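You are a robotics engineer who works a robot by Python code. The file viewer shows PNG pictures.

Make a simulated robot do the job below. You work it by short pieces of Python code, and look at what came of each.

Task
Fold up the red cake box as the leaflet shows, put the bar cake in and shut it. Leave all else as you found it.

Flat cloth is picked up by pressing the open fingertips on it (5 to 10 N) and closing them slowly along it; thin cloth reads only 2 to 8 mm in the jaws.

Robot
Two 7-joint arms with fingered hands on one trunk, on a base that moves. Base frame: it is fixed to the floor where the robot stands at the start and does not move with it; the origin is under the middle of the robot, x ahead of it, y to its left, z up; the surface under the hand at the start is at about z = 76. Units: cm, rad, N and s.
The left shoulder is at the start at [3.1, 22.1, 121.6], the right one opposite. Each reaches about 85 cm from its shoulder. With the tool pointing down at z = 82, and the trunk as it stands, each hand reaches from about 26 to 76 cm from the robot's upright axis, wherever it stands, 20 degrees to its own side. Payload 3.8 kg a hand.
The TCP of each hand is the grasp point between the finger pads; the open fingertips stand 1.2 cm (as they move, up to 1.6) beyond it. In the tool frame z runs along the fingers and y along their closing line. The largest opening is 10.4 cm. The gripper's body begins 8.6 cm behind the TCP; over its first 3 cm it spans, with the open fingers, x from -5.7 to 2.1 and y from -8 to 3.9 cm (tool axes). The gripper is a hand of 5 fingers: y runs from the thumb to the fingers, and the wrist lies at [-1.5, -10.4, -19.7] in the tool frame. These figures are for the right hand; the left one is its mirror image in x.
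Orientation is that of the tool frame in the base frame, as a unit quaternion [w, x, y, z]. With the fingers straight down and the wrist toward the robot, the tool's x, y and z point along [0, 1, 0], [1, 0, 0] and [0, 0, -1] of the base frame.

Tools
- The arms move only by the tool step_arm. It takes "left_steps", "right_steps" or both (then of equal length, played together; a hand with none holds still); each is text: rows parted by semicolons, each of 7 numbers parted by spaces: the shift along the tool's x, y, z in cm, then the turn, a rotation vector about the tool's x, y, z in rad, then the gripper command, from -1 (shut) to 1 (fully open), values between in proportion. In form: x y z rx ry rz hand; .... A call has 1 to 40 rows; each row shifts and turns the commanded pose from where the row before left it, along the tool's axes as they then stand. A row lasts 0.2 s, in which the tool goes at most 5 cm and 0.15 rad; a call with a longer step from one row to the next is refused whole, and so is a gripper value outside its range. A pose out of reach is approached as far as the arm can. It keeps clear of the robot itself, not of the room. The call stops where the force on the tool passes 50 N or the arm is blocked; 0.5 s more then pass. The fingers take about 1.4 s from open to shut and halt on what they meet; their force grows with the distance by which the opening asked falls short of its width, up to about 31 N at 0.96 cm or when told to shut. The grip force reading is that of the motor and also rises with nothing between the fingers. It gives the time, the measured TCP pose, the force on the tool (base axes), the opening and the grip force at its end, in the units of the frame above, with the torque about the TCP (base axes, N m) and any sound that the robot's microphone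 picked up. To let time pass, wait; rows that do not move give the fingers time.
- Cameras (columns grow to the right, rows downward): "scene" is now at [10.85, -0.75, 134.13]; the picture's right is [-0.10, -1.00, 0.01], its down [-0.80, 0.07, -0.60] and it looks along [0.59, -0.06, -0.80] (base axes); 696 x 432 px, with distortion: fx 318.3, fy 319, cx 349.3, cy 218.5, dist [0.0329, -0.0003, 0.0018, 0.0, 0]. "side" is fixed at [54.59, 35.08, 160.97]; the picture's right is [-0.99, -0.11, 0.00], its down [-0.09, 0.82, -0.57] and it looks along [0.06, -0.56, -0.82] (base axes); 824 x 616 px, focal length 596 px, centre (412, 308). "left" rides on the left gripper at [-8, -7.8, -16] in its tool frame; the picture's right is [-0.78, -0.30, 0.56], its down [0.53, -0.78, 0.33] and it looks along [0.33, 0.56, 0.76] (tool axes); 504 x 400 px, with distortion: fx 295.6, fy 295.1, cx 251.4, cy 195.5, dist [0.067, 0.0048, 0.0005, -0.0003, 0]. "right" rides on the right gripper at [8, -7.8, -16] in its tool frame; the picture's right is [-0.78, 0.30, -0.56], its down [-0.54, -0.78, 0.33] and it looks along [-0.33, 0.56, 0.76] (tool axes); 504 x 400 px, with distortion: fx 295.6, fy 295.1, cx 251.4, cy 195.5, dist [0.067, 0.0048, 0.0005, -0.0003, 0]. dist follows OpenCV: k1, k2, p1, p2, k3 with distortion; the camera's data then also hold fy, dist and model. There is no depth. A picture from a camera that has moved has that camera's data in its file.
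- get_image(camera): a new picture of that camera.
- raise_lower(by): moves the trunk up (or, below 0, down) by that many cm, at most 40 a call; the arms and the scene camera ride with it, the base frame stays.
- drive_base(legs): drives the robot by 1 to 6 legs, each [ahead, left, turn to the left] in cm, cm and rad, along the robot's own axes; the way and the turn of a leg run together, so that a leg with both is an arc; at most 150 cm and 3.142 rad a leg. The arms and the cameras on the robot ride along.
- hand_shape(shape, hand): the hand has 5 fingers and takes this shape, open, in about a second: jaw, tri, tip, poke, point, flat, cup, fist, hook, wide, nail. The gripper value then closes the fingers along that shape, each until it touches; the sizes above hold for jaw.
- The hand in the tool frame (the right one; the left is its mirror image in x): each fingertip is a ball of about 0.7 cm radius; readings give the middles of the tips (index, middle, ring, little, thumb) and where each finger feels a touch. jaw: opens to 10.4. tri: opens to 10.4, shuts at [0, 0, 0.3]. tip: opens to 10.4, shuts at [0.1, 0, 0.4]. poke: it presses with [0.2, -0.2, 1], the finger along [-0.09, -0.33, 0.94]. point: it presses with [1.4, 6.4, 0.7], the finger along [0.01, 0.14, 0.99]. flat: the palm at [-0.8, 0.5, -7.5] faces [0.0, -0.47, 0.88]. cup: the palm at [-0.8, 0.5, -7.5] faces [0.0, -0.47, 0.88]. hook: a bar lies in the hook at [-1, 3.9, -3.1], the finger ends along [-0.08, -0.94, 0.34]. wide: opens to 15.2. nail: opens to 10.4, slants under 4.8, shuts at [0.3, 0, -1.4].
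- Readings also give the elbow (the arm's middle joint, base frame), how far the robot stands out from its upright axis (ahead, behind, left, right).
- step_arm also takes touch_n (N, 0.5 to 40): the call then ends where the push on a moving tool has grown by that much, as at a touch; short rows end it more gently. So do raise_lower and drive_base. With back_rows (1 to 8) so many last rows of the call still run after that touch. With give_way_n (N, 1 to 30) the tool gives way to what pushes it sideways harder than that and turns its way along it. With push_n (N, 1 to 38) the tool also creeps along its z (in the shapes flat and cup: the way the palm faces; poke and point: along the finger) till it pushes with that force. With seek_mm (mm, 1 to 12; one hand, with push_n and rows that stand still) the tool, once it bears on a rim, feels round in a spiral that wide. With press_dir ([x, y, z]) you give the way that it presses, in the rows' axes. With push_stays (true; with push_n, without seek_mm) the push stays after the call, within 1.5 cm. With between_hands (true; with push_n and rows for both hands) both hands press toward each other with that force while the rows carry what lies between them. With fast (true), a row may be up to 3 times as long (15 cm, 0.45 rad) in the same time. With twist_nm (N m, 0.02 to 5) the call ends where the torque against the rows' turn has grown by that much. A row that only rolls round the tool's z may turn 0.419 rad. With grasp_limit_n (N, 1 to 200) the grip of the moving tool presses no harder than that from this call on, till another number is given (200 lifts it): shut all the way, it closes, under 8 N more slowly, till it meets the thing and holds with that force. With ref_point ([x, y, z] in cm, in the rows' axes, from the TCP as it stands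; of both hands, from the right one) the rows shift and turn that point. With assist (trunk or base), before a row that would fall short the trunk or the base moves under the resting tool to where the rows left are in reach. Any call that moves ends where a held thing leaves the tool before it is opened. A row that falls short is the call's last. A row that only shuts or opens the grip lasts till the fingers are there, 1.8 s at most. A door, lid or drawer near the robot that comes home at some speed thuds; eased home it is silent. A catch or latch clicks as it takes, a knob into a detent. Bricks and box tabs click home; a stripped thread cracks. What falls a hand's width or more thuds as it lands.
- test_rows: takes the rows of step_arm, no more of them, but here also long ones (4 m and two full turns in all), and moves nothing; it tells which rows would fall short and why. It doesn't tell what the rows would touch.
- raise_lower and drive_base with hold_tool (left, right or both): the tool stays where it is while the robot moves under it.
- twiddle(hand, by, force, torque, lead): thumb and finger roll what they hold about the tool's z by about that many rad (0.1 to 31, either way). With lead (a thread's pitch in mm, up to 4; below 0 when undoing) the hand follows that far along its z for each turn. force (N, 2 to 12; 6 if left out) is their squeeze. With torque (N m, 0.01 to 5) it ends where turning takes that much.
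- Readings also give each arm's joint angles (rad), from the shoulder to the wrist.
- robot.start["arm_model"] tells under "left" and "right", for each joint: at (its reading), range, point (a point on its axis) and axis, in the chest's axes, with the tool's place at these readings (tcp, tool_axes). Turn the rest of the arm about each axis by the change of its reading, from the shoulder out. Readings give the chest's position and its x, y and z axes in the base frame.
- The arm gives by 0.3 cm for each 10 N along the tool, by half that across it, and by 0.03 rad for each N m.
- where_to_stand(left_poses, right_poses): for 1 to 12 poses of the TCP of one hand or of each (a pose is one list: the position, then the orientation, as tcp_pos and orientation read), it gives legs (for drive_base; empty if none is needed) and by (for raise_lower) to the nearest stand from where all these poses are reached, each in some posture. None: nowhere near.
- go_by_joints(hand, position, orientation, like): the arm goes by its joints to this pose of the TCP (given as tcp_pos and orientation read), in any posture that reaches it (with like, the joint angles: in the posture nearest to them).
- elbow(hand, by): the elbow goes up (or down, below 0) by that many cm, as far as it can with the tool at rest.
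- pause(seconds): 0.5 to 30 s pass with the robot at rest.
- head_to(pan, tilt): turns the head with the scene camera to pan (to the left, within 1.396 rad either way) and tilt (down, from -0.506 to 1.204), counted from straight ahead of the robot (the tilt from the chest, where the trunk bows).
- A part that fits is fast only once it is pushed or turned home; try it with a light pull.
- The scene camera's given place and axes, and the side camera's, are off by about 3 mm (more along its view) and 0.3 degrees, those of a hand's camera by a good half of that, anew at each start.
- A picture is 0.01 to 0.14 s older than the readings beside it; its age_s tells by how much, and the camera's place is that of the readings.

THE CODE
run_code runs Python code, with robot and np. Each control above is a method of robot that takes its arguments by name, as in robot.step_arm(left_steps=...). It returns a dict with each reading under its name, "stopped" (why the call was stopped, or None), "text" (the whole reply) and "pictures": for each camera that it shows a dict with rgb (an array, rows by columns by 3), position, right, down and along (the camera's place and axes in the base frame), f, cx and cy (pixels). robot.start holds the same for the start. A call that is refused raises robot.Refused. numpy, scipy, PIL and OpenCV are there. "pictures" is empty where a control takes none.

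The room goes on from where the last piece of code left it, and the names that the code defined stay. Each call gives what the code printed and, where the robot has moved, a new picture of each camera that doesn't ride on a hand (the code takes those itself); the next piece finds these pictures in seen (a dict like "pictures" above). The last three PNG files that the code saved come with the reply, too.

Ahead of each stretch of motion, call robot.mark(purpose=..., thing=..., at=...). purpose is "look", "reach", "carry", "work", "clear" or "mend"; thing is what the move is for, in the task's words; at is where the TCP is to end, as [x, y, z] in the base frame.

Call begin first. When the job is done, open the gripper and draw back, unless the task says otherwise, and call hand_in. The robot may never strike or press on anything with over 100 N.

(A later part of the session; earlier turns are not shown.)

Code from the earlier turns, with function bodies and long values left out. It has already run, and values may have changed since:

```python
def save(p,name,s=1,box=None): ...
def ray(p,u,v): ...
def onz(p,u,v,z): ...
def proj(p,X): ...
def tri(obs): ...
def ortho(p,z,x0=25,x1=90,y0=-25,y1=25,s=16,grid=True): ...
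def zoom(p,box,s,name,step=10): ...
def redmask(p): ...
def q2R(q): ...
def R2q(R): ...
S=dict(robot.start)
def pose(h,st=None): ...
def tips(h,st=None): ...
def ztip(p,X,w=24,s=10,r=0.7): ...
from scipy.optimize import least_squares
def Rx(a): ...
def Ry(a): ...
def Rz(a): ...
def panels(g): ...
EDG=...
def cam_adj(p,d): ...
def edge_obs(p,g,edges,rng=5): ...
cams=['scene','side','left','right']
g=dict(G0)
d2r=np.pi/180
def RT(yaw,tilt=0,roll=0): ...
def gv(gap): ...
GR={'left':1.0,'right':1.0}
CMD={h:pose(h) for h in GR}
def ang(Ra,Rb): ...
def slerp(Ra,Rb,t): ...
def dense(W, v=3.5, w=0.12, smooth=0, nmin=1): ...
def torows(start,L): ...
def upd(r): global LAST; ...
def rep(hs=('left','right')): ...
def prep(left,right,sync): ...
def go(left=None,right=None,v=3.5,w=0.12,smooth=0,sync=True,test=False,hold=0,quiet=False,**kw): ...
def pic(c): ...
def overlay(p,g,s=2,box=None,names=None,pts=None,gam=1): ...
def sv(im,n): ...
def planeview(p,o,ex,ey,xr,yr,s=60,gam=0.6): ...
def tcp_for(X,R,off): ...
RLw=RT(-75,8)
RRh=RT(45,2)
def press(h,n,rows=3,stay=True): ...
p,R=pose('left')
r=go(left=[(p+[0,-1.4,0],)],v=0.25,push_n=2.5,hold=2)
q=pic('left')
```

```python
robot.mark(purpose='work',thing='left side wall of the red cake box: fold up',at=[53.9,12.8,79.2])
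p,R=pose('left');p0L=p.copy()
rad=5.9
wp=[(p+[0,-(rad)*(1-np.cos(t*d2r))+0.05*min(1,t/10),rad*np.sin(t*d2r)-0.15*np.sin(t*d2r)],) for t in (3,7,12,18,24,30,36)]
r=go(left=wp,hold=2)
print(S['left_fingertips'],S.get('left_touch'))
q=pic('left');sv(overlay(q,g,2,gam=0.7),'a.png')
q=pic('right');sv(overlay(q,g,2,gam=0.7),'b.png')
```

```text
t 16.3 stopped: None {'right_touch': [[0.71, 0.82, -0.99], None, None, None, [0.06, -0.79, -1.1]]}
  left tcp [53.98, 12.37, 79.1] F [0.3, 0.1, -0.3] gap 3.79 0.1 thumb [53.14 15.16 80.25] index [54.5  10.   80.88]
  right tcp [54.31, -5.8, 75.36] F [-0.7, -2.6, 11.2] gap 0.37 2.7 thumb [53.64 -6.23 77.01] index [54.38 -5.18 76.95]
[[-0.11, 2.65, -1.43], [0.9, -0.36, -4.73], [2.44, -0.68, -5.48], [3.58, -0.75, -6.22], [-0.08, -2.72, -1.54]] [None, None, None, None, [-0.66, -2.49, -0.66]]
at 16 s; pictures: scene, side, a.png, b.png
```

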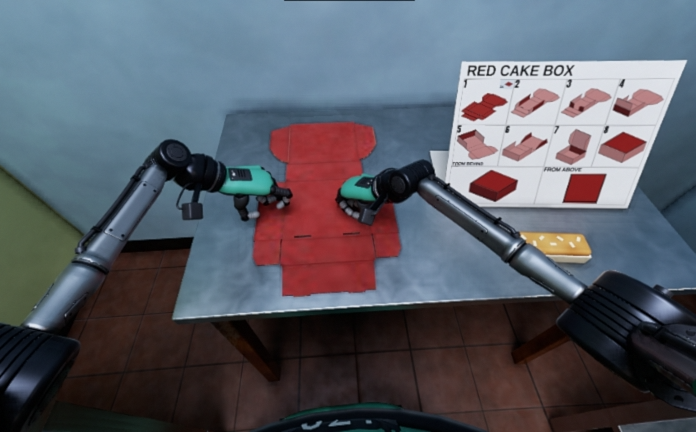

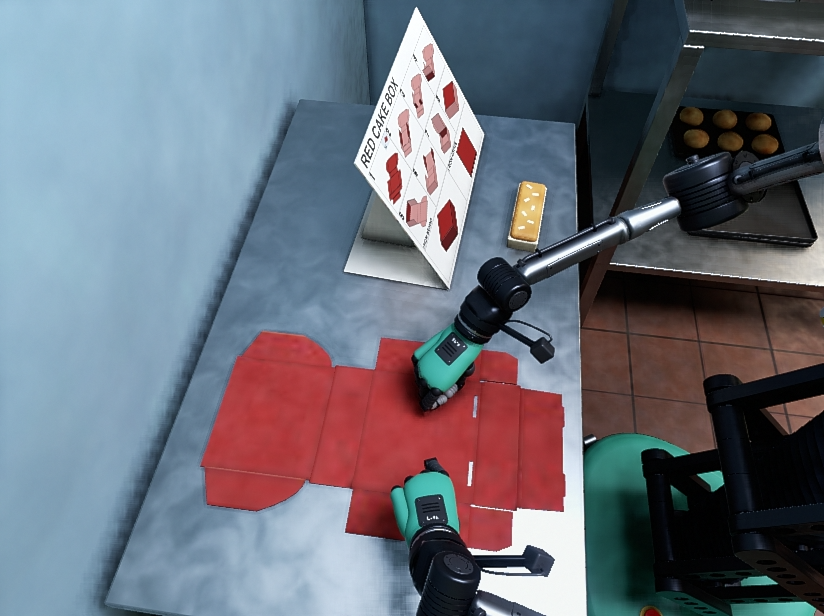

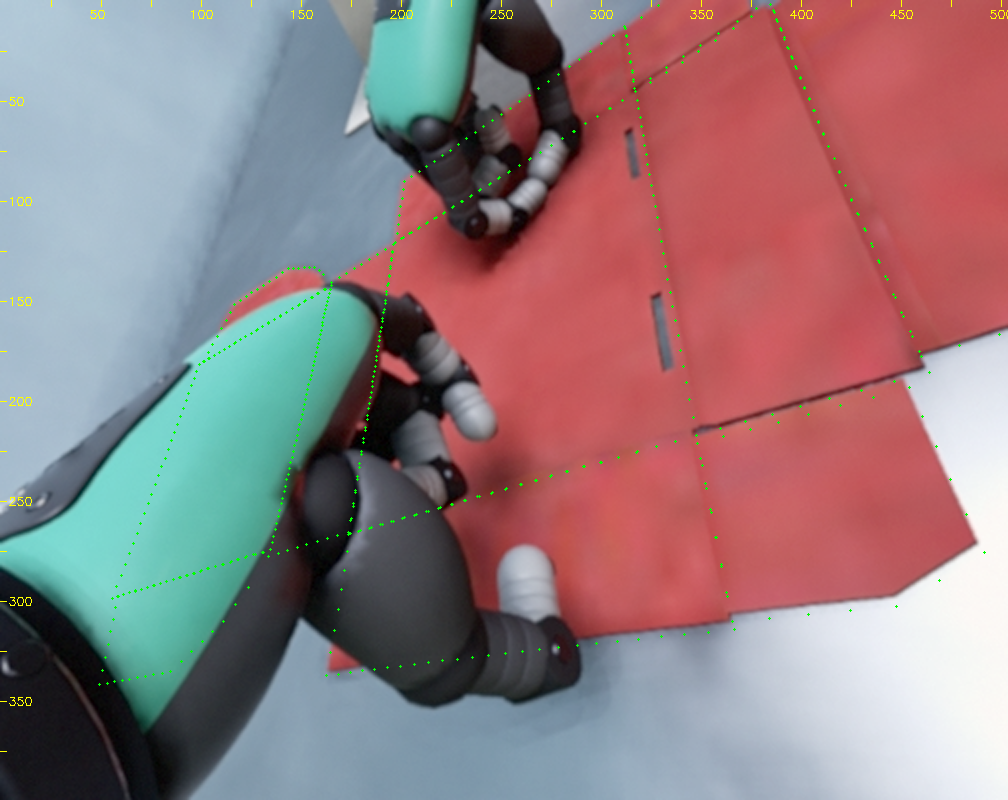

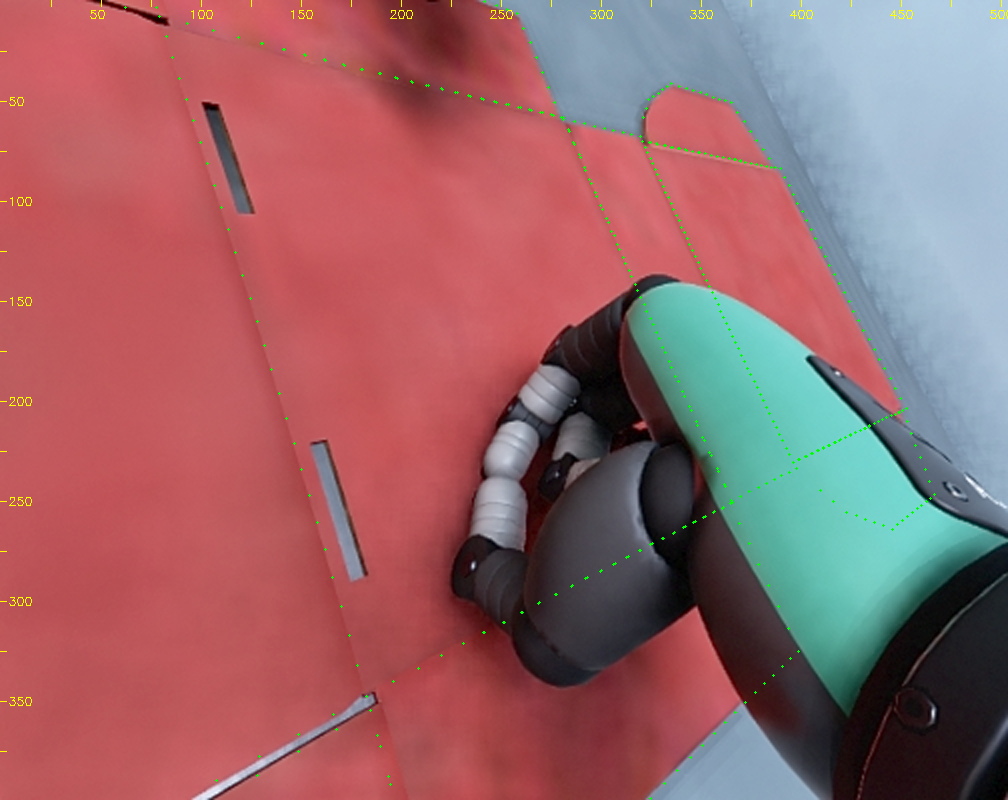

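```python
def upd(r):
    global LAST
    LAST=r
    for k in('left_touch','right_touch'): S.pop(k,None)
    S.update({k:v for k,v in r.items() if k!='pictures'})
def touchb(h):
    p,R=pose(h);T=S.get(h+'_touch') or [None]*5
    for i,t in enumerate(T):
        if t is not None: print('   touch',h,i,'base',(p+R@np.array(t)).round(2),'rel tip (tool)',(np.array(t)-S[h+'_fingertips'][i]).round(2))
robot.mark(purpose='mend',thing='left side wall of the red cake box: nail under its edge again',at=[54,13.8,75.7])
r=press('right',22,rows=2)
RLw=RT(-72,5,12);offL=[-0.1,-2.95,-1.5]
go(left=[(tcp_for([53,17.0,78.3],RLw,offL),RLw,gv(4.3)),(tcp_for([53,17.2,77.3],RLw,offL),)],v=[1.5,1],hold=1)
p,R=pose('left')
r=go(left=[(p+[0,0,-1.0],)],v=0.2,touch_n=2.5);touchb('left')
p,R=pose('left')
r=go(left=[(p+[0,-1.05,0],)],v=0.2,push_n=3.5,hold=3);touchb('left');print(S['left_fingertips'])
q=pic('left');sv(overlay(q,g,5,(190,190,400,380),gam=0.7),'a.png')
```

```text
t 17.3 stopped: None {'right_touch': [[0.66, 0.73, -1.07], None, None, None, [0.0, -0.75, -1.17]]}
  left tcp [53.89, 12.62, 79.03] F [-0.2, -0.3, -0.1] gap 3.79 0.1 thumb [53.05 15.41 80.18] index [54.41 10.25 80.81]
  right tcp [54.15, -5.86, 75.27] F [-0.7, -3.2, 18.9] gap 0.5 6.2 thumb [53.5  -6.25 77.02] index [54.04 -5.27 77.  ]
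t 18.6 stopped: None {'right_touch': [[0.67, 0.55, -1.12], None, None, None, [0.14, -0.54, -1.25]]}
  left tcp [54.34, 14.1, 76.08] F [1.0, -0.3, -0.7] gap 4.22 0.1 thumb [52.93 16.69 77.21] index [54.74 11.37 77.63]
  right tcp [54.18, -5.85, 75.26] F [-0.5, -3.2, 21.7] gap 0.48 5.6 thumb [53.46 -6.27 77.  ] index [54.07 -5.26 76.99]
t 20.2 stopped: stopped in row 5 (left hand): the force on the tool changed by as much as was asked; the commanded pose now lies on the row's line, as far along as the tool got {'right_touch': [[0.69, 0.6, -1.07], None, None, None, [0.12, -0.52, -1.28]]}
  left tcp [54.3, 14.2, 75.62] F [-0.5, -0.1, 0.8] gap 4.33 0.0 thumb [53.01 16.99 76.81] index [54.71 11.48 77.17]
  right tcp [54.17, -5.86, 75.26] F [0.3, -3.1, 22.4] gap 0.48 6.3 thumb [53.45 -6.28 77.  ] index [54.06 -5.27 76.99]
t 22.5 stopped: None {'left_touch': [None, None, None, None, [-0.61, -2.51, -0.74]], 'right_touch': [[0.62, 0.56, -1.18], None, None, None, [0.14, -0.62, -1.22]]}
  left tcp [54.36, 13.76, 75.58] F [1.6, 13.6, 3.3] gap 4.3 0.1 thumb [53.24 16.61 76.65] index [54.76 11.03 77.12]
  right tcp [54.18, -5.86, 75.26] F [1.1, -4.3, 20.9] gap 0.48 5.4 thumb [53.46 -6.27 77.  ] index [54.07 -5.27 76.99]
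   touch left 4 base [52.87 15.97 75.95] rel tip (tool) [-0.69  0.44  0.61]
[[-0.16, 2.85, -1.36], [0.9, -0.36, -4.73], [2.44, -0.68, -5.48], [3.58, -0.75, -6.22], [0.08, -2.95, -1.35]]
at 23 s; pictures: scene, side, a.png
```

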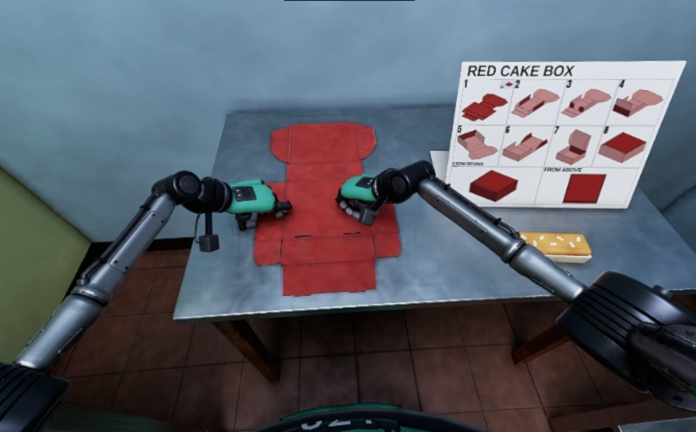

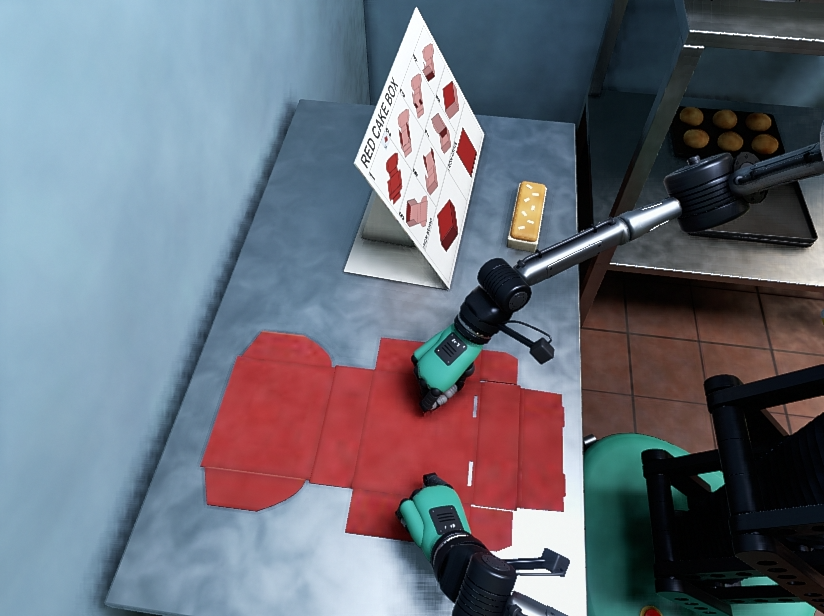

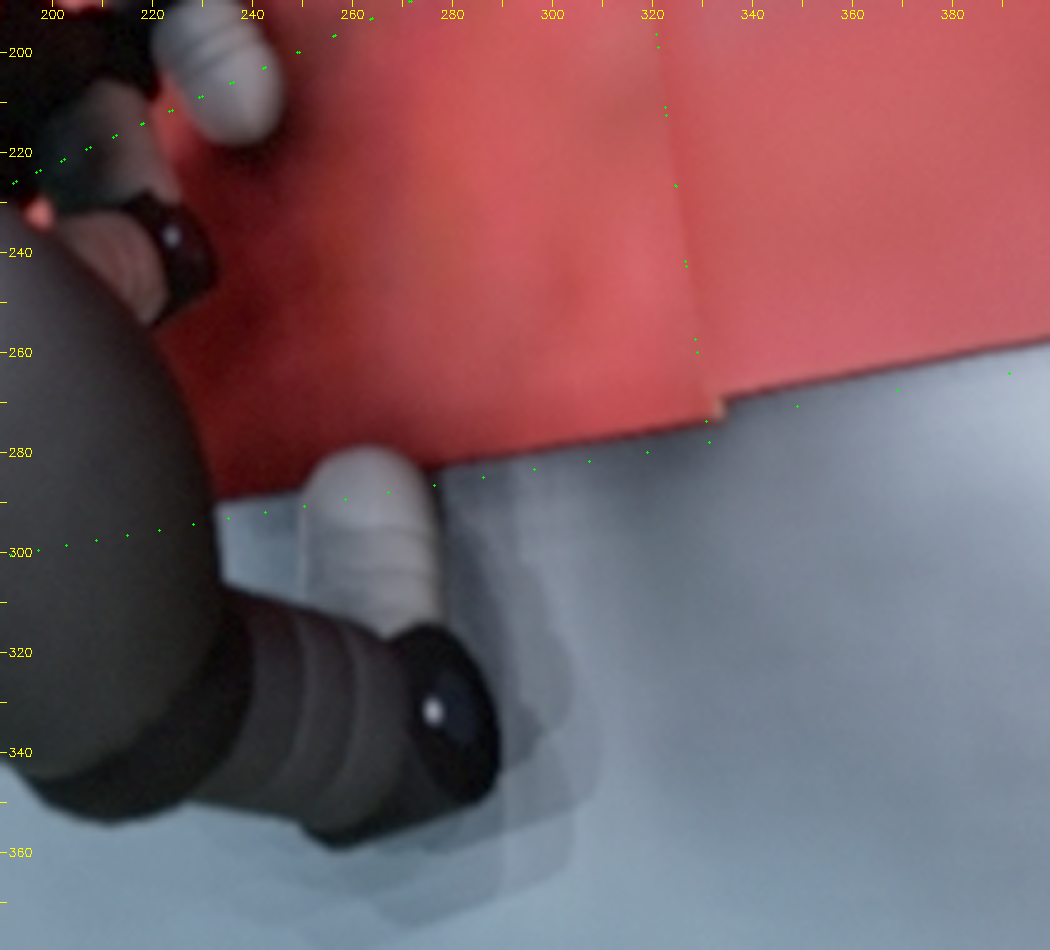

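```python
robot.mark(purpose='work',thing='left side wall of the red cake box: fold up',at=[54.3,13.6,76.5])
p,R=pose('left');p0L=p.copy()
def arcd(t,rad=5.9): return np.array([0,-rad*(1-np.cos(t*d2r)),rad*np.sin(t*d2r)])
r=go(left=[(p+arcd(t)+[0,0.1*t/8,0],) for t in (2,4,6,8)],hold=3);touchb('left');print(S['left_fingertips'],S['left_torque'])
q=pic('left');sv(overlay(q,g,5,(190,190,400,380),gam=0.7),'a.png')
```

```text
t 24.2 stopped: None {'left_touch': [None, None, None, None, [-0.78, -2.34, -0.73]], 'right_touch': [[0.64, 0.45, -1.12], None, None, None, [0.12, -0.58, -1.19]]}
  left tcp [54.46, 13.87, 76.22] F [-0.3, 13.7, -0.7] gap 4.32 0.1 thumb [53.   16.65 77.43] index [54.87 11.14 77.76]
  right tcp [54.17, -5.91, 75.25] F [-0.9, -6.2, 20.9] gap 0.48 6.1 thumb [53.45 -6.32 76.99] index [54.06 -5.32 76.98]
   touch left 4 base [52.87 15.86 76.57] rel tip (tool) [-0.54  0.63  0.82]
[[-0.16, 2.85, -1.36], [0.9, -0.36, -4.73], [2.44, -0.68, -5.48], [3.58, -0.75, -6.22], [-0.24, -2.97, -1.55]] [-0.05, 0.0, -0.21]
at 24 s; pictures: scene, side, a.png
```

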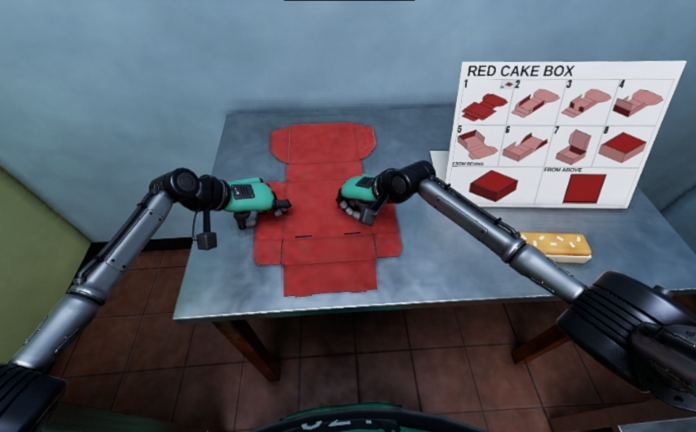

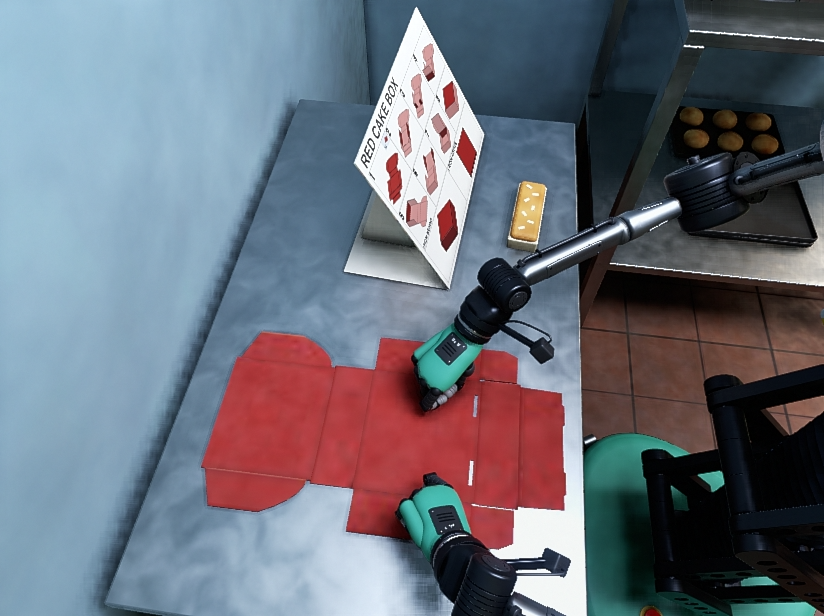

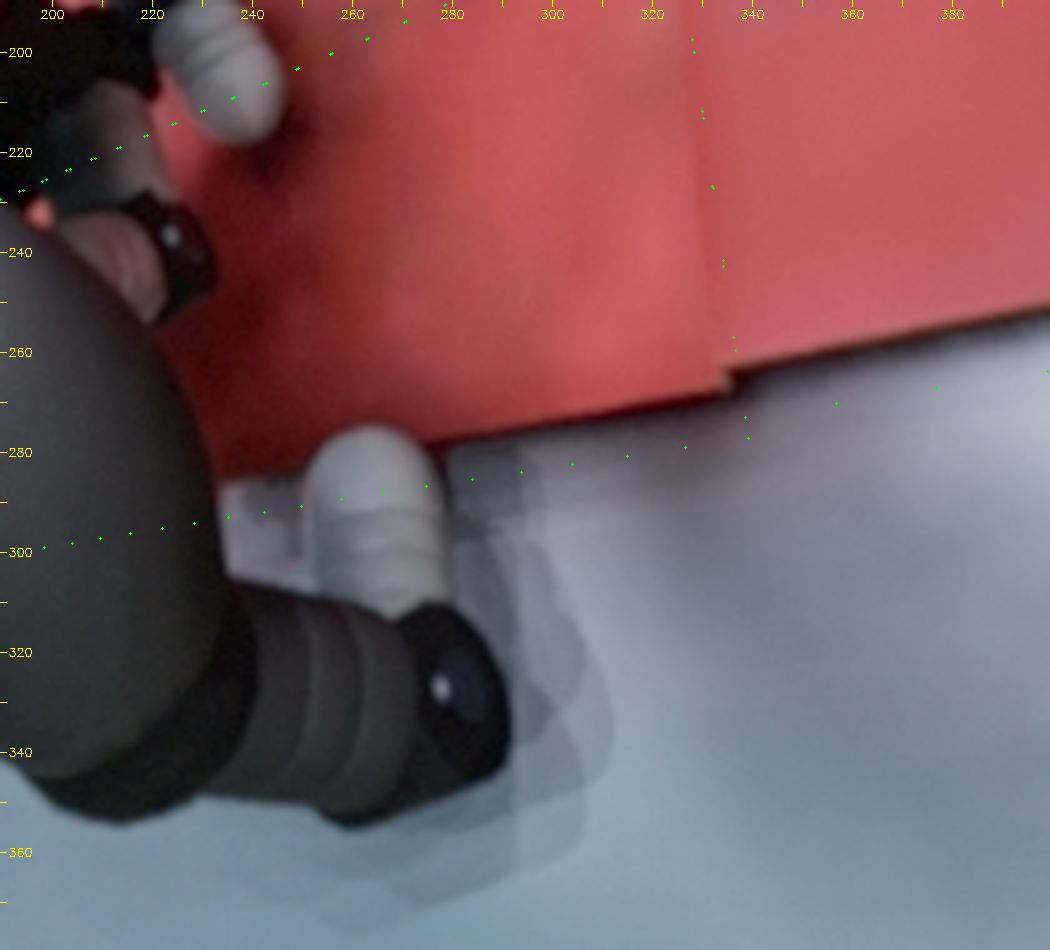

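```python
robot.mark(purpose='work',thing='left side wall of the red cake box: fold up',at=[54.4,12.8,79.0])
def arcgo(h,t0,t1,step,rad,sgn=1,extra=(0,0,0),**kw):
    p,R=pose(h);ts=np.linspace(t0,t1,int(np.ceil(abs(t1-t0)/step))+1)[1:]
    wp=[(p+(arcd(t,rad)-arcd(t0,rad))*[1,sgn,1]+np.array(extra)*(t-t0)/(t1-t0),) for t in ts]
    return go(**{h:wp},**kw)
r=arcgo('left',5,20,4,5.85,extra=(0,0.05,0),hold=2);touchb('left');print(S['left_fingertips'][4],S['left_torque'])
q=pic('left');sv(overlay(q,g,5,(190,190,400,380),gam=0.7),'a.png')
if S['left_ft_force'][1]>5:
    r=arcgo('left',20,36,4,5.85,hold=2);touchb('left');print(S['left_fingertips'][4],S['left_torque'])
    q=pic('left');sv(overlay(q,g,2,gam=0.7),'b.png')
```

```text
t 25.9 stopped: None {'left_touch': [None, None, None, None, [-0.6, -2.41, -0.9]], 'right_touch': [[0.7, 0.51, -1.13], None, None, None, [0.11, -0.63, -1.13]]}
  left tcp [54.26, 13.61, 77.84] F [-1.2, 10.4, 0.1] gap 4.3 0.1 thumb [52.95 16.4  79.15] index [54.67 10.88 79.38]
  right tcp [54.15, -5.8, 75.41] F [-0.2, -5.6, 21.4] gap 0.48 5.8 thumb [53.43 -6.21 77.15] index [54.04 -5.21 77.14]
   touch left 4 base [52.78 15.73 78.39] rel tip (tool) [-0.53  0.52  0.72]
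[-0.07, -2.93, -1.62] [-0.06, -0.02, -0.16]
t 27.2 stopped: None {'left_touch': [None, None, None, None, [-0.75, -2.56, -0.72]], 'right_touch': [[0.69, 0.52, -1.08], None, None, None, [0.06, -0.58, -1.16]]}
  left tcp [54.28, 12.58, 79.21] F [-1.3, 7.8, 1.3] gap 4.37 0.1 thumb [52.91 15.29 80.4 ] index [54.7   9.85 80.76]
  right tcp [54.15, -5.8, 75.41] F [0.2, -6.0, 21.1] gap 0.48 5.6 thumb [53.43 -6.21 77.15] index [54.04 -5.21 77.14]
   touch left 4 base [52.65 14.79 79.53] rel tip (tool) [-0.58  0.32  0.8 ]
[-0.17, -2.88, -1.52] [0.0, 0.02, -0.12]
at 27 s; pictures: scene, side, a.png, b.png
```

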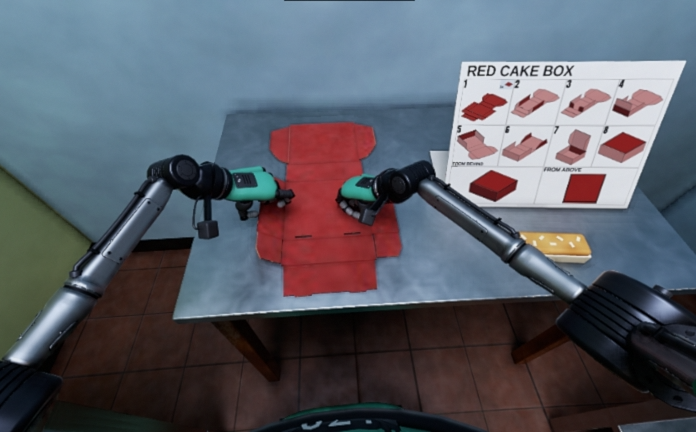

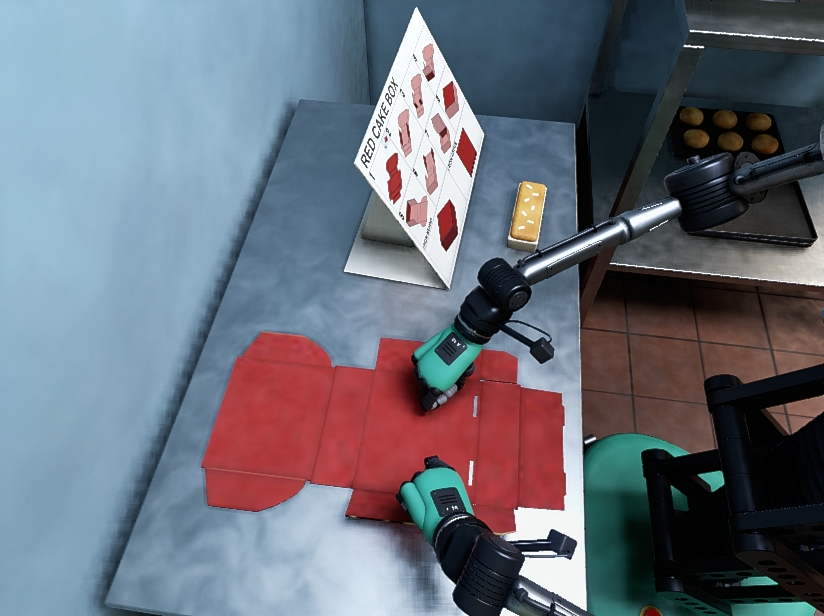

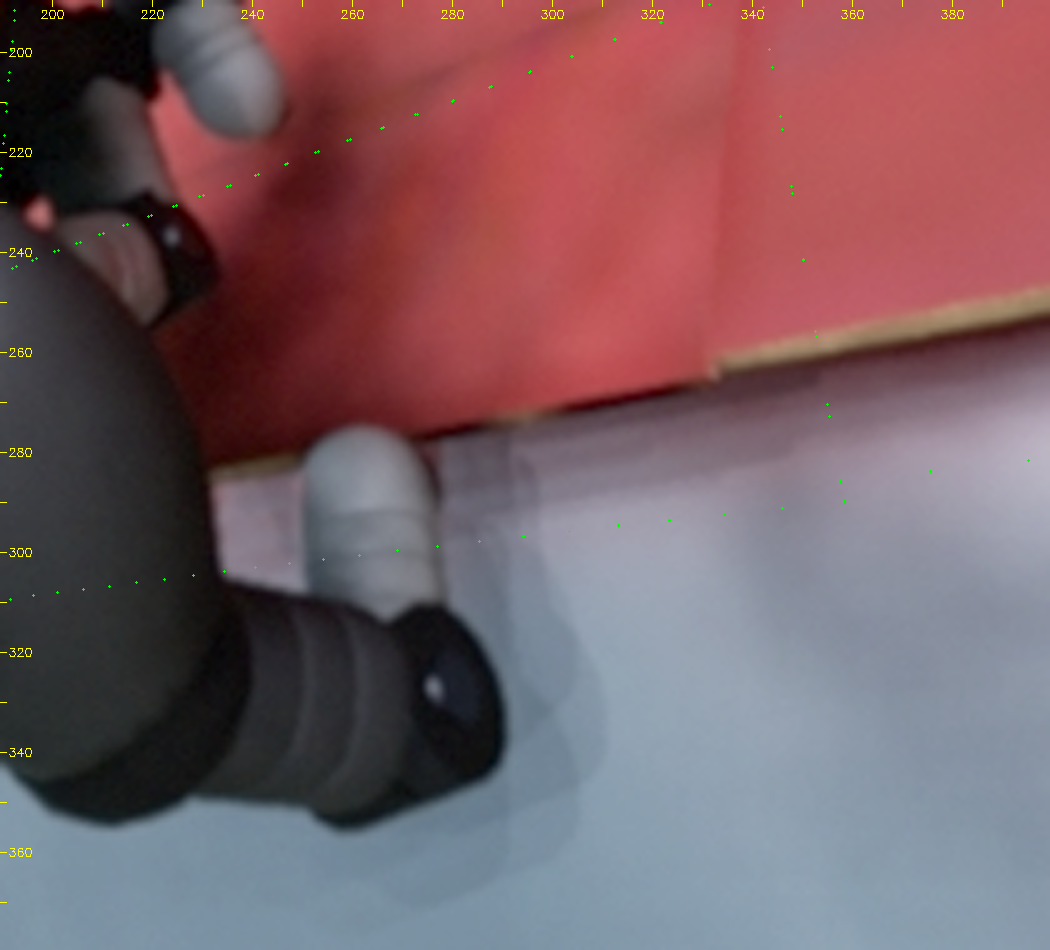

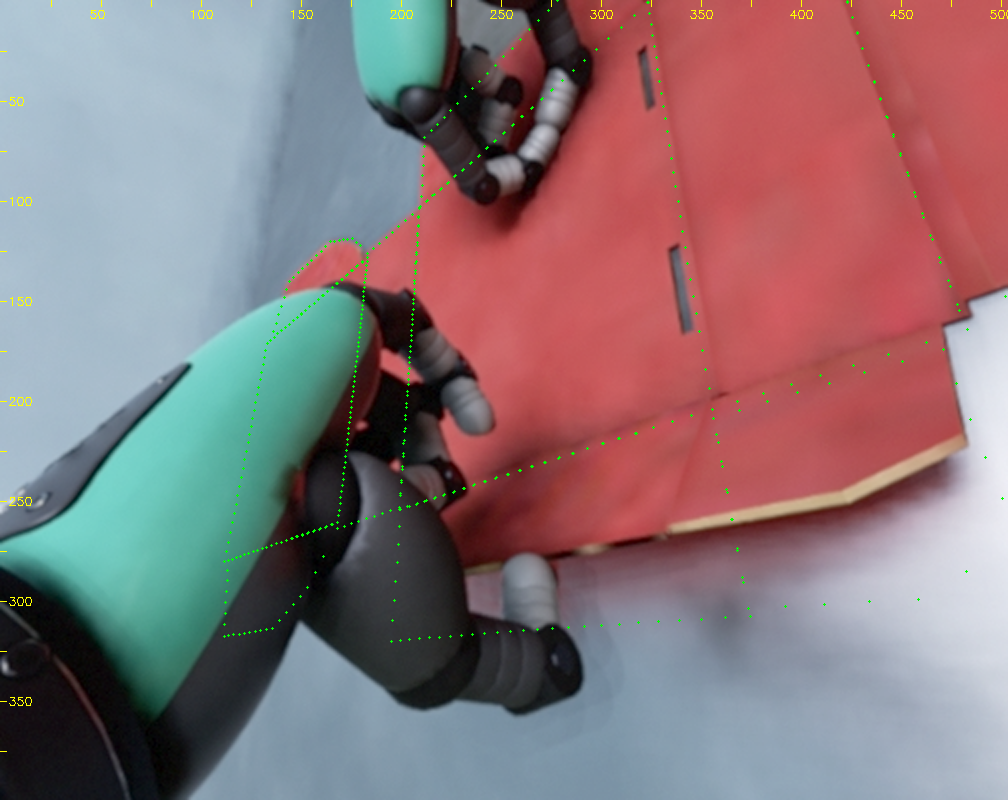

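```python
robot.mark(purpose='work',thing='left side wall of the red cake box: fold up',at=[54.3,11.2,80.5])
r=arcgo('left',36,56,4,5.85,extra=(0,-0.1,-0.15),hold=1);touchb('left')
def fitbox(views,keys,edges,g_in,rngs=(10,5,4),verbose=True,prior=None):
    gg0=dict(g_in)
    for rng in rngs:
        OB=[edge_obs(p,gg0,edges,rng if p['rgb'].shape[1]==504 else max(3.5,rng*.5)) for p in views]
        def res(x):
            gg=dict(gg0);gg.update(zip(keys,x));pn=panels(gg);r=[]
            for p,ob in zip(views,OB):
                if not ob: continue
                X=np.array([pn[n][i]+t*(pn[n][(i+1)%len(pn[n])]-pn[n][i]) for n,i,t,_,_ in ob])
                r+=list(((proj(p,X)-np.array([o[3] for o in ob]))*np.array([o[4] for o in ob])).sum(1)/0.7)
            r+=[(gg[k]-g_in[k])/1.0 for k in keys]
            return np.array(r)
        so=least_squares(res,[gg0[k] for k in keys],loss='soft_l1');gg0.update(zip(keys,so.x))
    if verbose: print('fit',round(so.cost,1),[len(o) for o in OB],{k:round(float(gg0[k]/(1 if k in('cx','cy','z') else d2r)),2) for k in keys})
    return gg0
p,R=pose('left')
r=go(left=[(p+[0,0.7,0.4],),(p+[0,2.0,0.1],),(p+[0,3.0,-0.9],)],v=1.2,hold=1);touchb('left')
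Q={c:pic(c) for c in cams}
EF=[e for e in EDG if e[0] not in('sideL','earL')]
g=fitbox([Q['side'],Q['scene']],['cx','cy','yaw'],EF,g)
g['sL']=40*d2r
sv(overlay(Q['left'],g,2,gam=0.7),'a.png');sv(overlay(Q['scene'],g,6,(230,150,410,305)),'b.png')
```

```text
t 28.6 stopped: None {'left_touch': [None, None, None, None, [-0.67, -2.5, -0.91]], 'right_touch': [[0.68, 0.42, -1.09], None, None, None, [0.05, -0.59, -1.18]]}
  left tcp [54.27, 10.96, 80.69] F [-0.6, 6.0, 3.5] gap 4.37 0.1 thumb [52.86 13.85 81.88] index [54.69  8.23 82.24]
  right tcp [54.15, -5.8, 75.41] F [0.9, -5.4, 21.0] gap 0.48 6.0 thumb [53.43 -6.22 77.15] index [54.04 -5.21 77.14]
   touch left 4 base [52.69 13.14 81.22] rel tip (tool) [-0.52  0.56  0.62]
t 29.9 stopped: None {'right_touch': [[0.72, 0.43, -1.19], None, None, None, [0.1, -0.63, -1.2]]}
  left tcp [54.28, 13.7, 79.8] F [0.7, 0.6, -0.2] gap 4.31 0.1 thumb [52.94 16.42 80.99] index [54.7  10.98 81.36]
  right tcp [54.14, -5.79, 75.41] F [0.1, -4.8, 21.6] gap 0.48 5.5 thumb [53.42 -6.21 77.15] index [54.03 -5.2  77.14]
fit 6.9 [115, 104] {'cx': 57.04, 'cy': 0.36, 'yaw': -0.14}
at 30 s; pictures: scene, side, a.png, b.png
```

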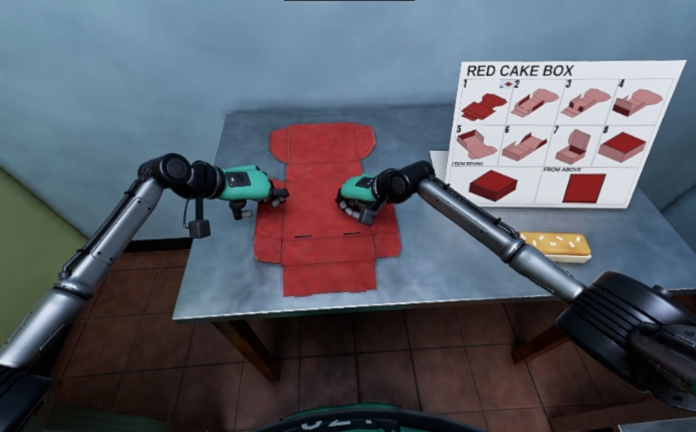

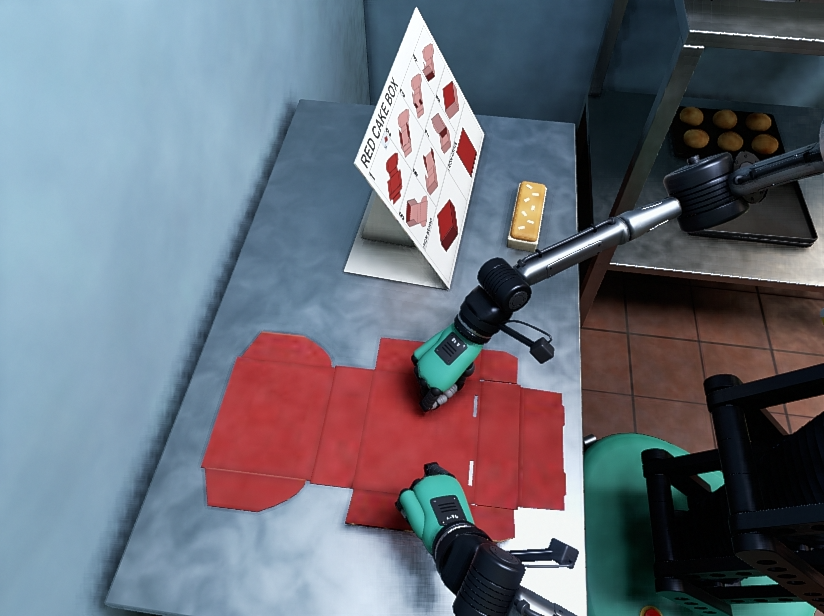

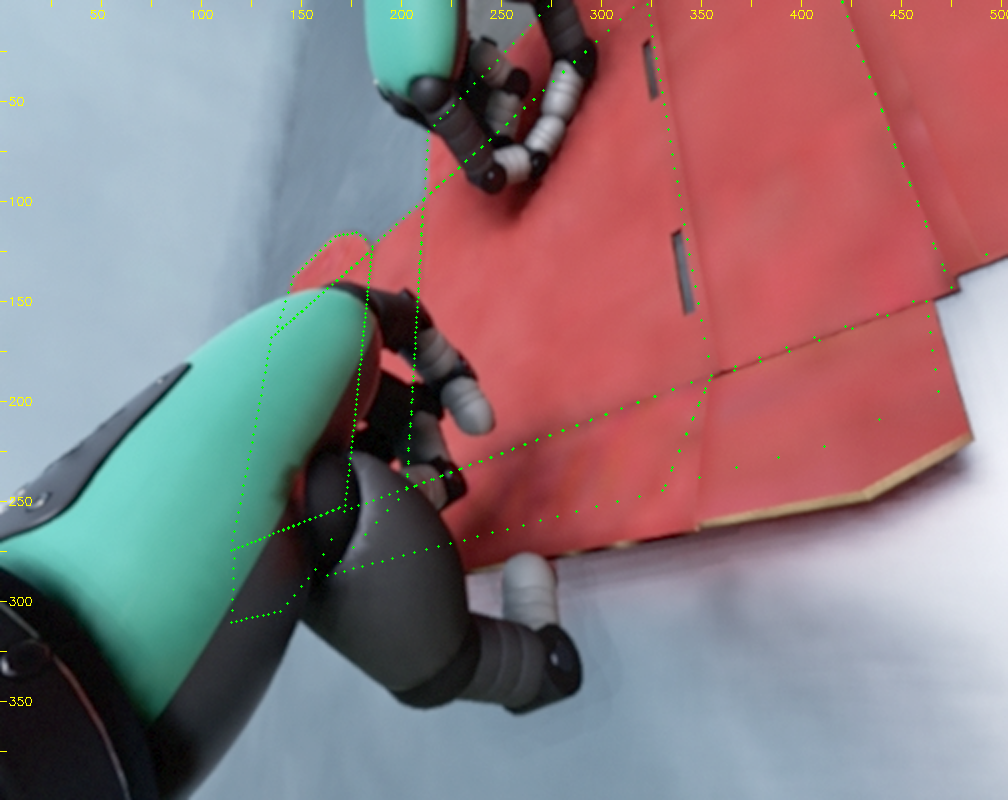

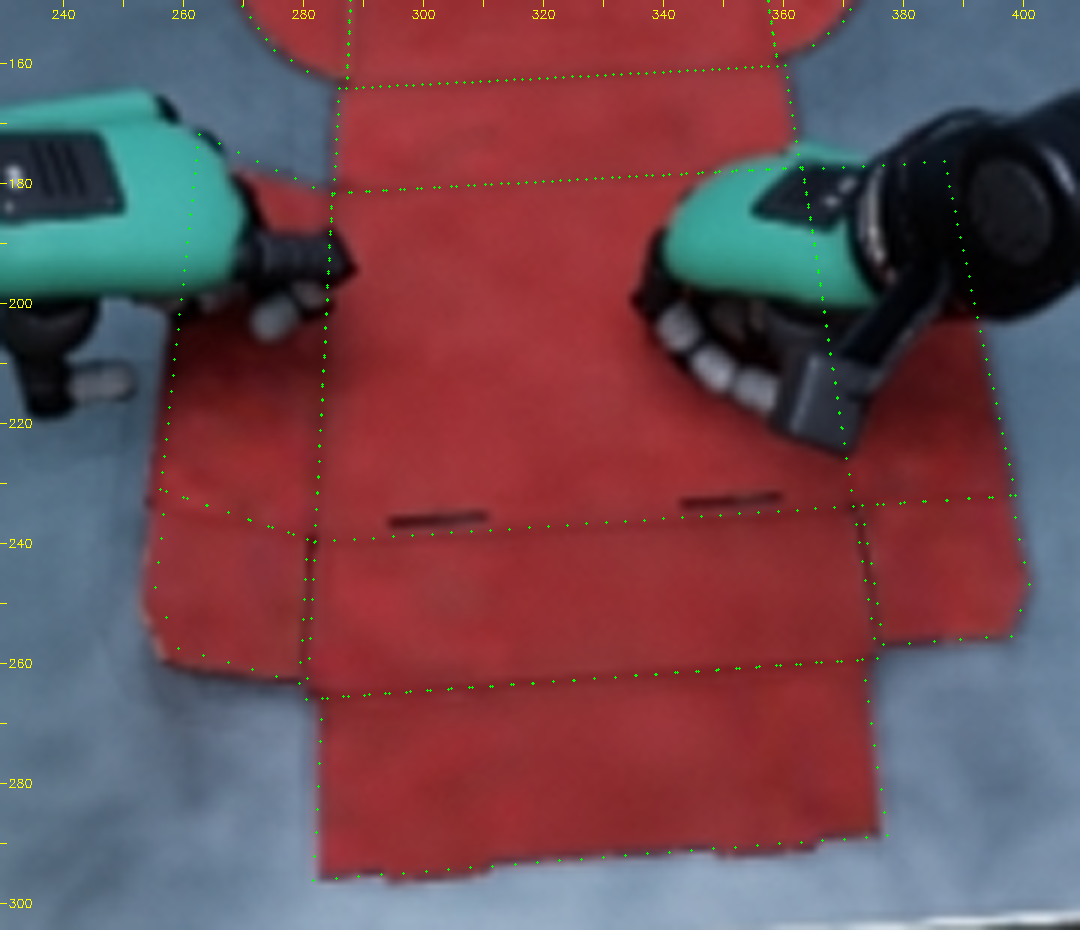

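```python
g['sL']=27*d2r
g=fitbox([Q['left'],Q['side'],Q['scene']],['sL','eL'],[e for e in EDG if e[0] in('sideL','earL')],g)
print(panels(g)['sideL'].round(2))
```

```text
fit 12.6 [5, 26, 29] {'sL': 26.54, 'eL': -1.58}
[[65.43 10.04 76.28]
 [65.44 15.37 78.94]
 [48.59 15.41 78.94]
 [48.58 10.08 76.28]]
at 30 s; pictures: none, as the robot has not moved
```

```python
def thumb_off(h,gap): return np.array([-0.15 if h=='left' else 0.2,-(gap+1.5)/2,-1.54])
def boxR(g): return Rz(g['yaw'])
def boxP(g,X): return np.array([g['cx'],g['cy'],0])+boxR(g)@np.array(X,float)
def wallpt(g,s,xb,t,r,off,hy=None):
    hy=g['w'] if hy is None else hy
    a=t*d2r
    return boxP(g,[xb,s*(hy+r*np.cos(a)+off*np.sin(a)),76.2+r*np.sin(a)-off*np.cos(a)])
robot.mark(purpose='work',thing='left side wall of the red cake box: fold up and overbend',at=[54,6.5,79.7])
xb=-4.0
wp=[(tcp_for([53,17.0,79.6],RLw,thumb_off('left',4.3)),RLw,gv(4.3)),(tcp_for([53,16.7,78.0],RLw,thumb_off('left',4.3)),)]
for t in (27,38,50,62,74,86,96,105,113,120):
    gap=np.interp(t,[27,90],[4.3,2.2]);off=np.interp(t,[27,60,120],[0.8,0.8,1.0])
    wp.append((tcp_for(wallpt(g,1,xb,t,5.1,off),RLw,thumb_off('left',gap)),RLw,gv(gap)))
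r=go(left=wp,v=1.3,hold=2);touchb('left')
Q={c:pic(c) for c in cams}
g['sL']=118*d2r
sv(overlay(Q['left'],g,2,gam=0.7),'a.png');sv(overlay(Q['side'],g,4,(320,400,560,560)),'b.png')
```

```text
t 33.3 stopped: None {'left_touch': [None, None, None, None, [-0.84, -1.34, -0.9]], 'right_touch': [[0.72, 0.45, -1.15], None, None, None, [0.08, -0.56, -1.19]]}
  left tcp [54.29, 6.58, 79.82] F [-0.5, 3.6, 0.3] gap 2.21 0.1 thumb [53.05  8.28 81.14] index [54.25  4.85 81.18]
  right tcp [54.14, -5.78, 75.41] F [-0.2, -4.5, 20.4] gap 0.48 5.7 thumb [53.42 -6.2  77.15] index [54.03 -5.19 77.14]
   touch left 4 base [52.9   7.6  80.41] rel tip (tool) [-0.51  0.54  0.69]
at 33 s; pictures: scene, side, a.png, b.png
```

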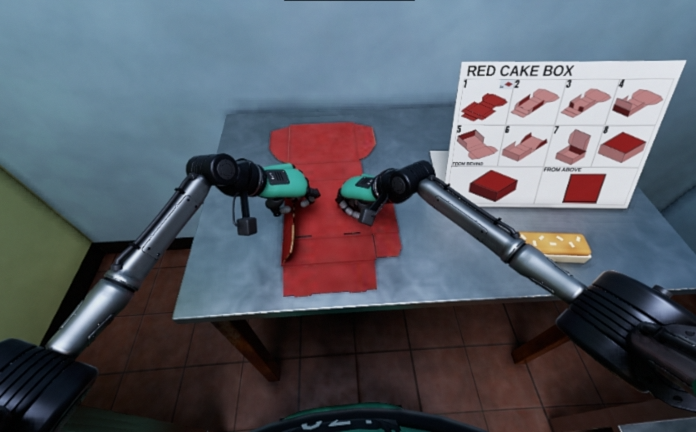

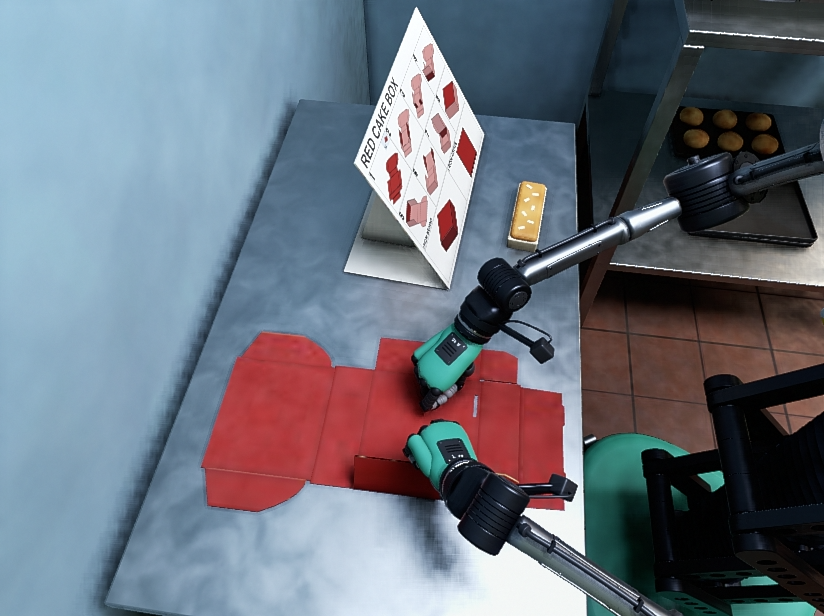

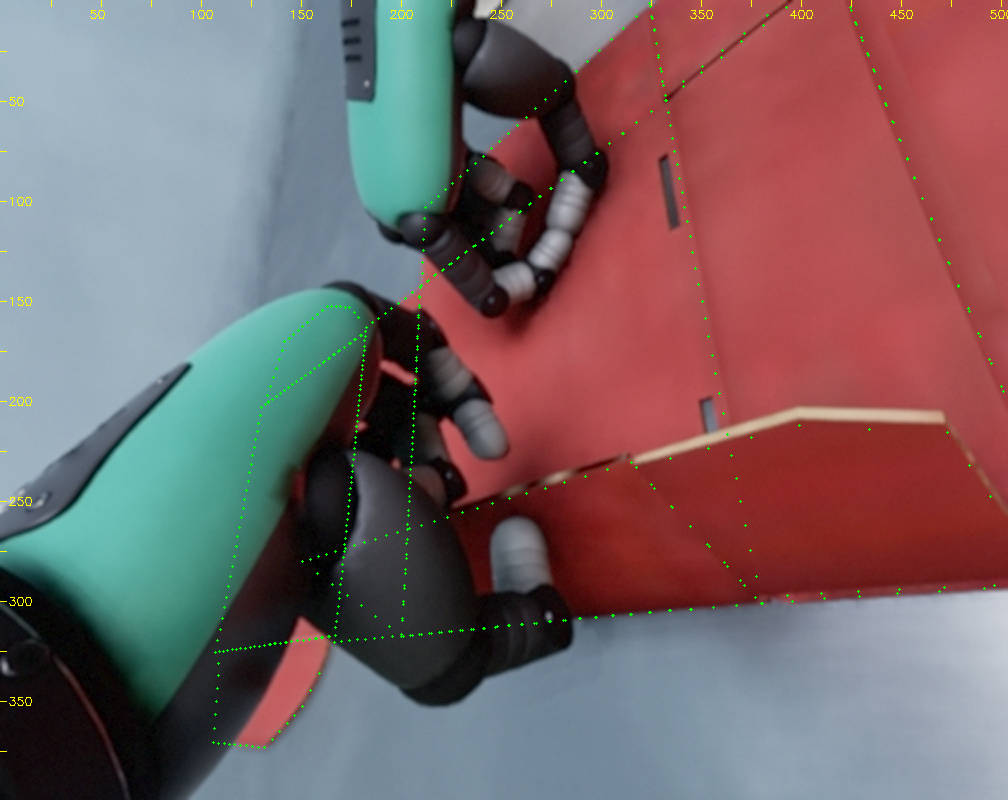

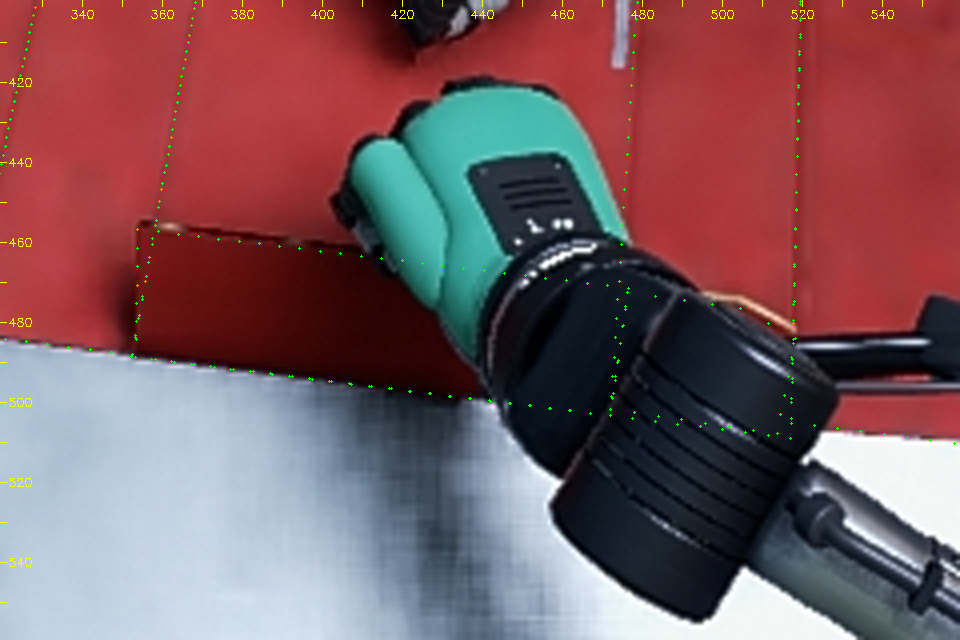

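```python
robot.mark(purpose='clear',thing='left side wall of the red cake box',at=[54.3,9.2,80.3])
wp=[(tcp_for(wallpt(g,1,xb,t,5.1,0.95),RLw,thumb_off('left',gp)),RLw,gv(gp)) for t,gp in((108,2.8),(95,3.6),(80,4.3))]
r=go(left=wp,v=1.5,hold=1);touchb('left')
Q={c:pic(c) for c in cams}
g['sL']=88*d2r;g['eL']=0
sv(overlay(Q['left'],g,2,gam=0.7),'a.png');sv(overlay(Q['side'],g,4,(320,400,560,560)),'b.png');sv(overlay(Q['scene'],g,6,(230,150,410,305)),'c.png')
```

```text
t 34.7 stopped: None {'left_touch': [None, None, None, None, [-0.23, -2.57, -1.58]], 'right_touch': [[0.79, 0.52, -1.19], None, None, None, [0.12, -0.61, -1.18]]}
  left tcp [54.22, 9.08, 79.68] F [0.1, 1.1, -0.1] gap 4.56 0.1 thumb [52.82 12.3  80.81] index [54.67  6.27 81.31]
  right tcp [54.14, -5.78, 75.41] F [0.8, -4.5, 20.9] gap 0.48 5.9 thumb [53.42 -6.2  77.15] index [54.03 -5.19 77.14]
   touch left 4 base [52.86 11.47 80.95] rel tip (tool) [-0.19  0.81 -0.11]
at 35 s; pictures: scene, side, a.png, b.png, c.png
```

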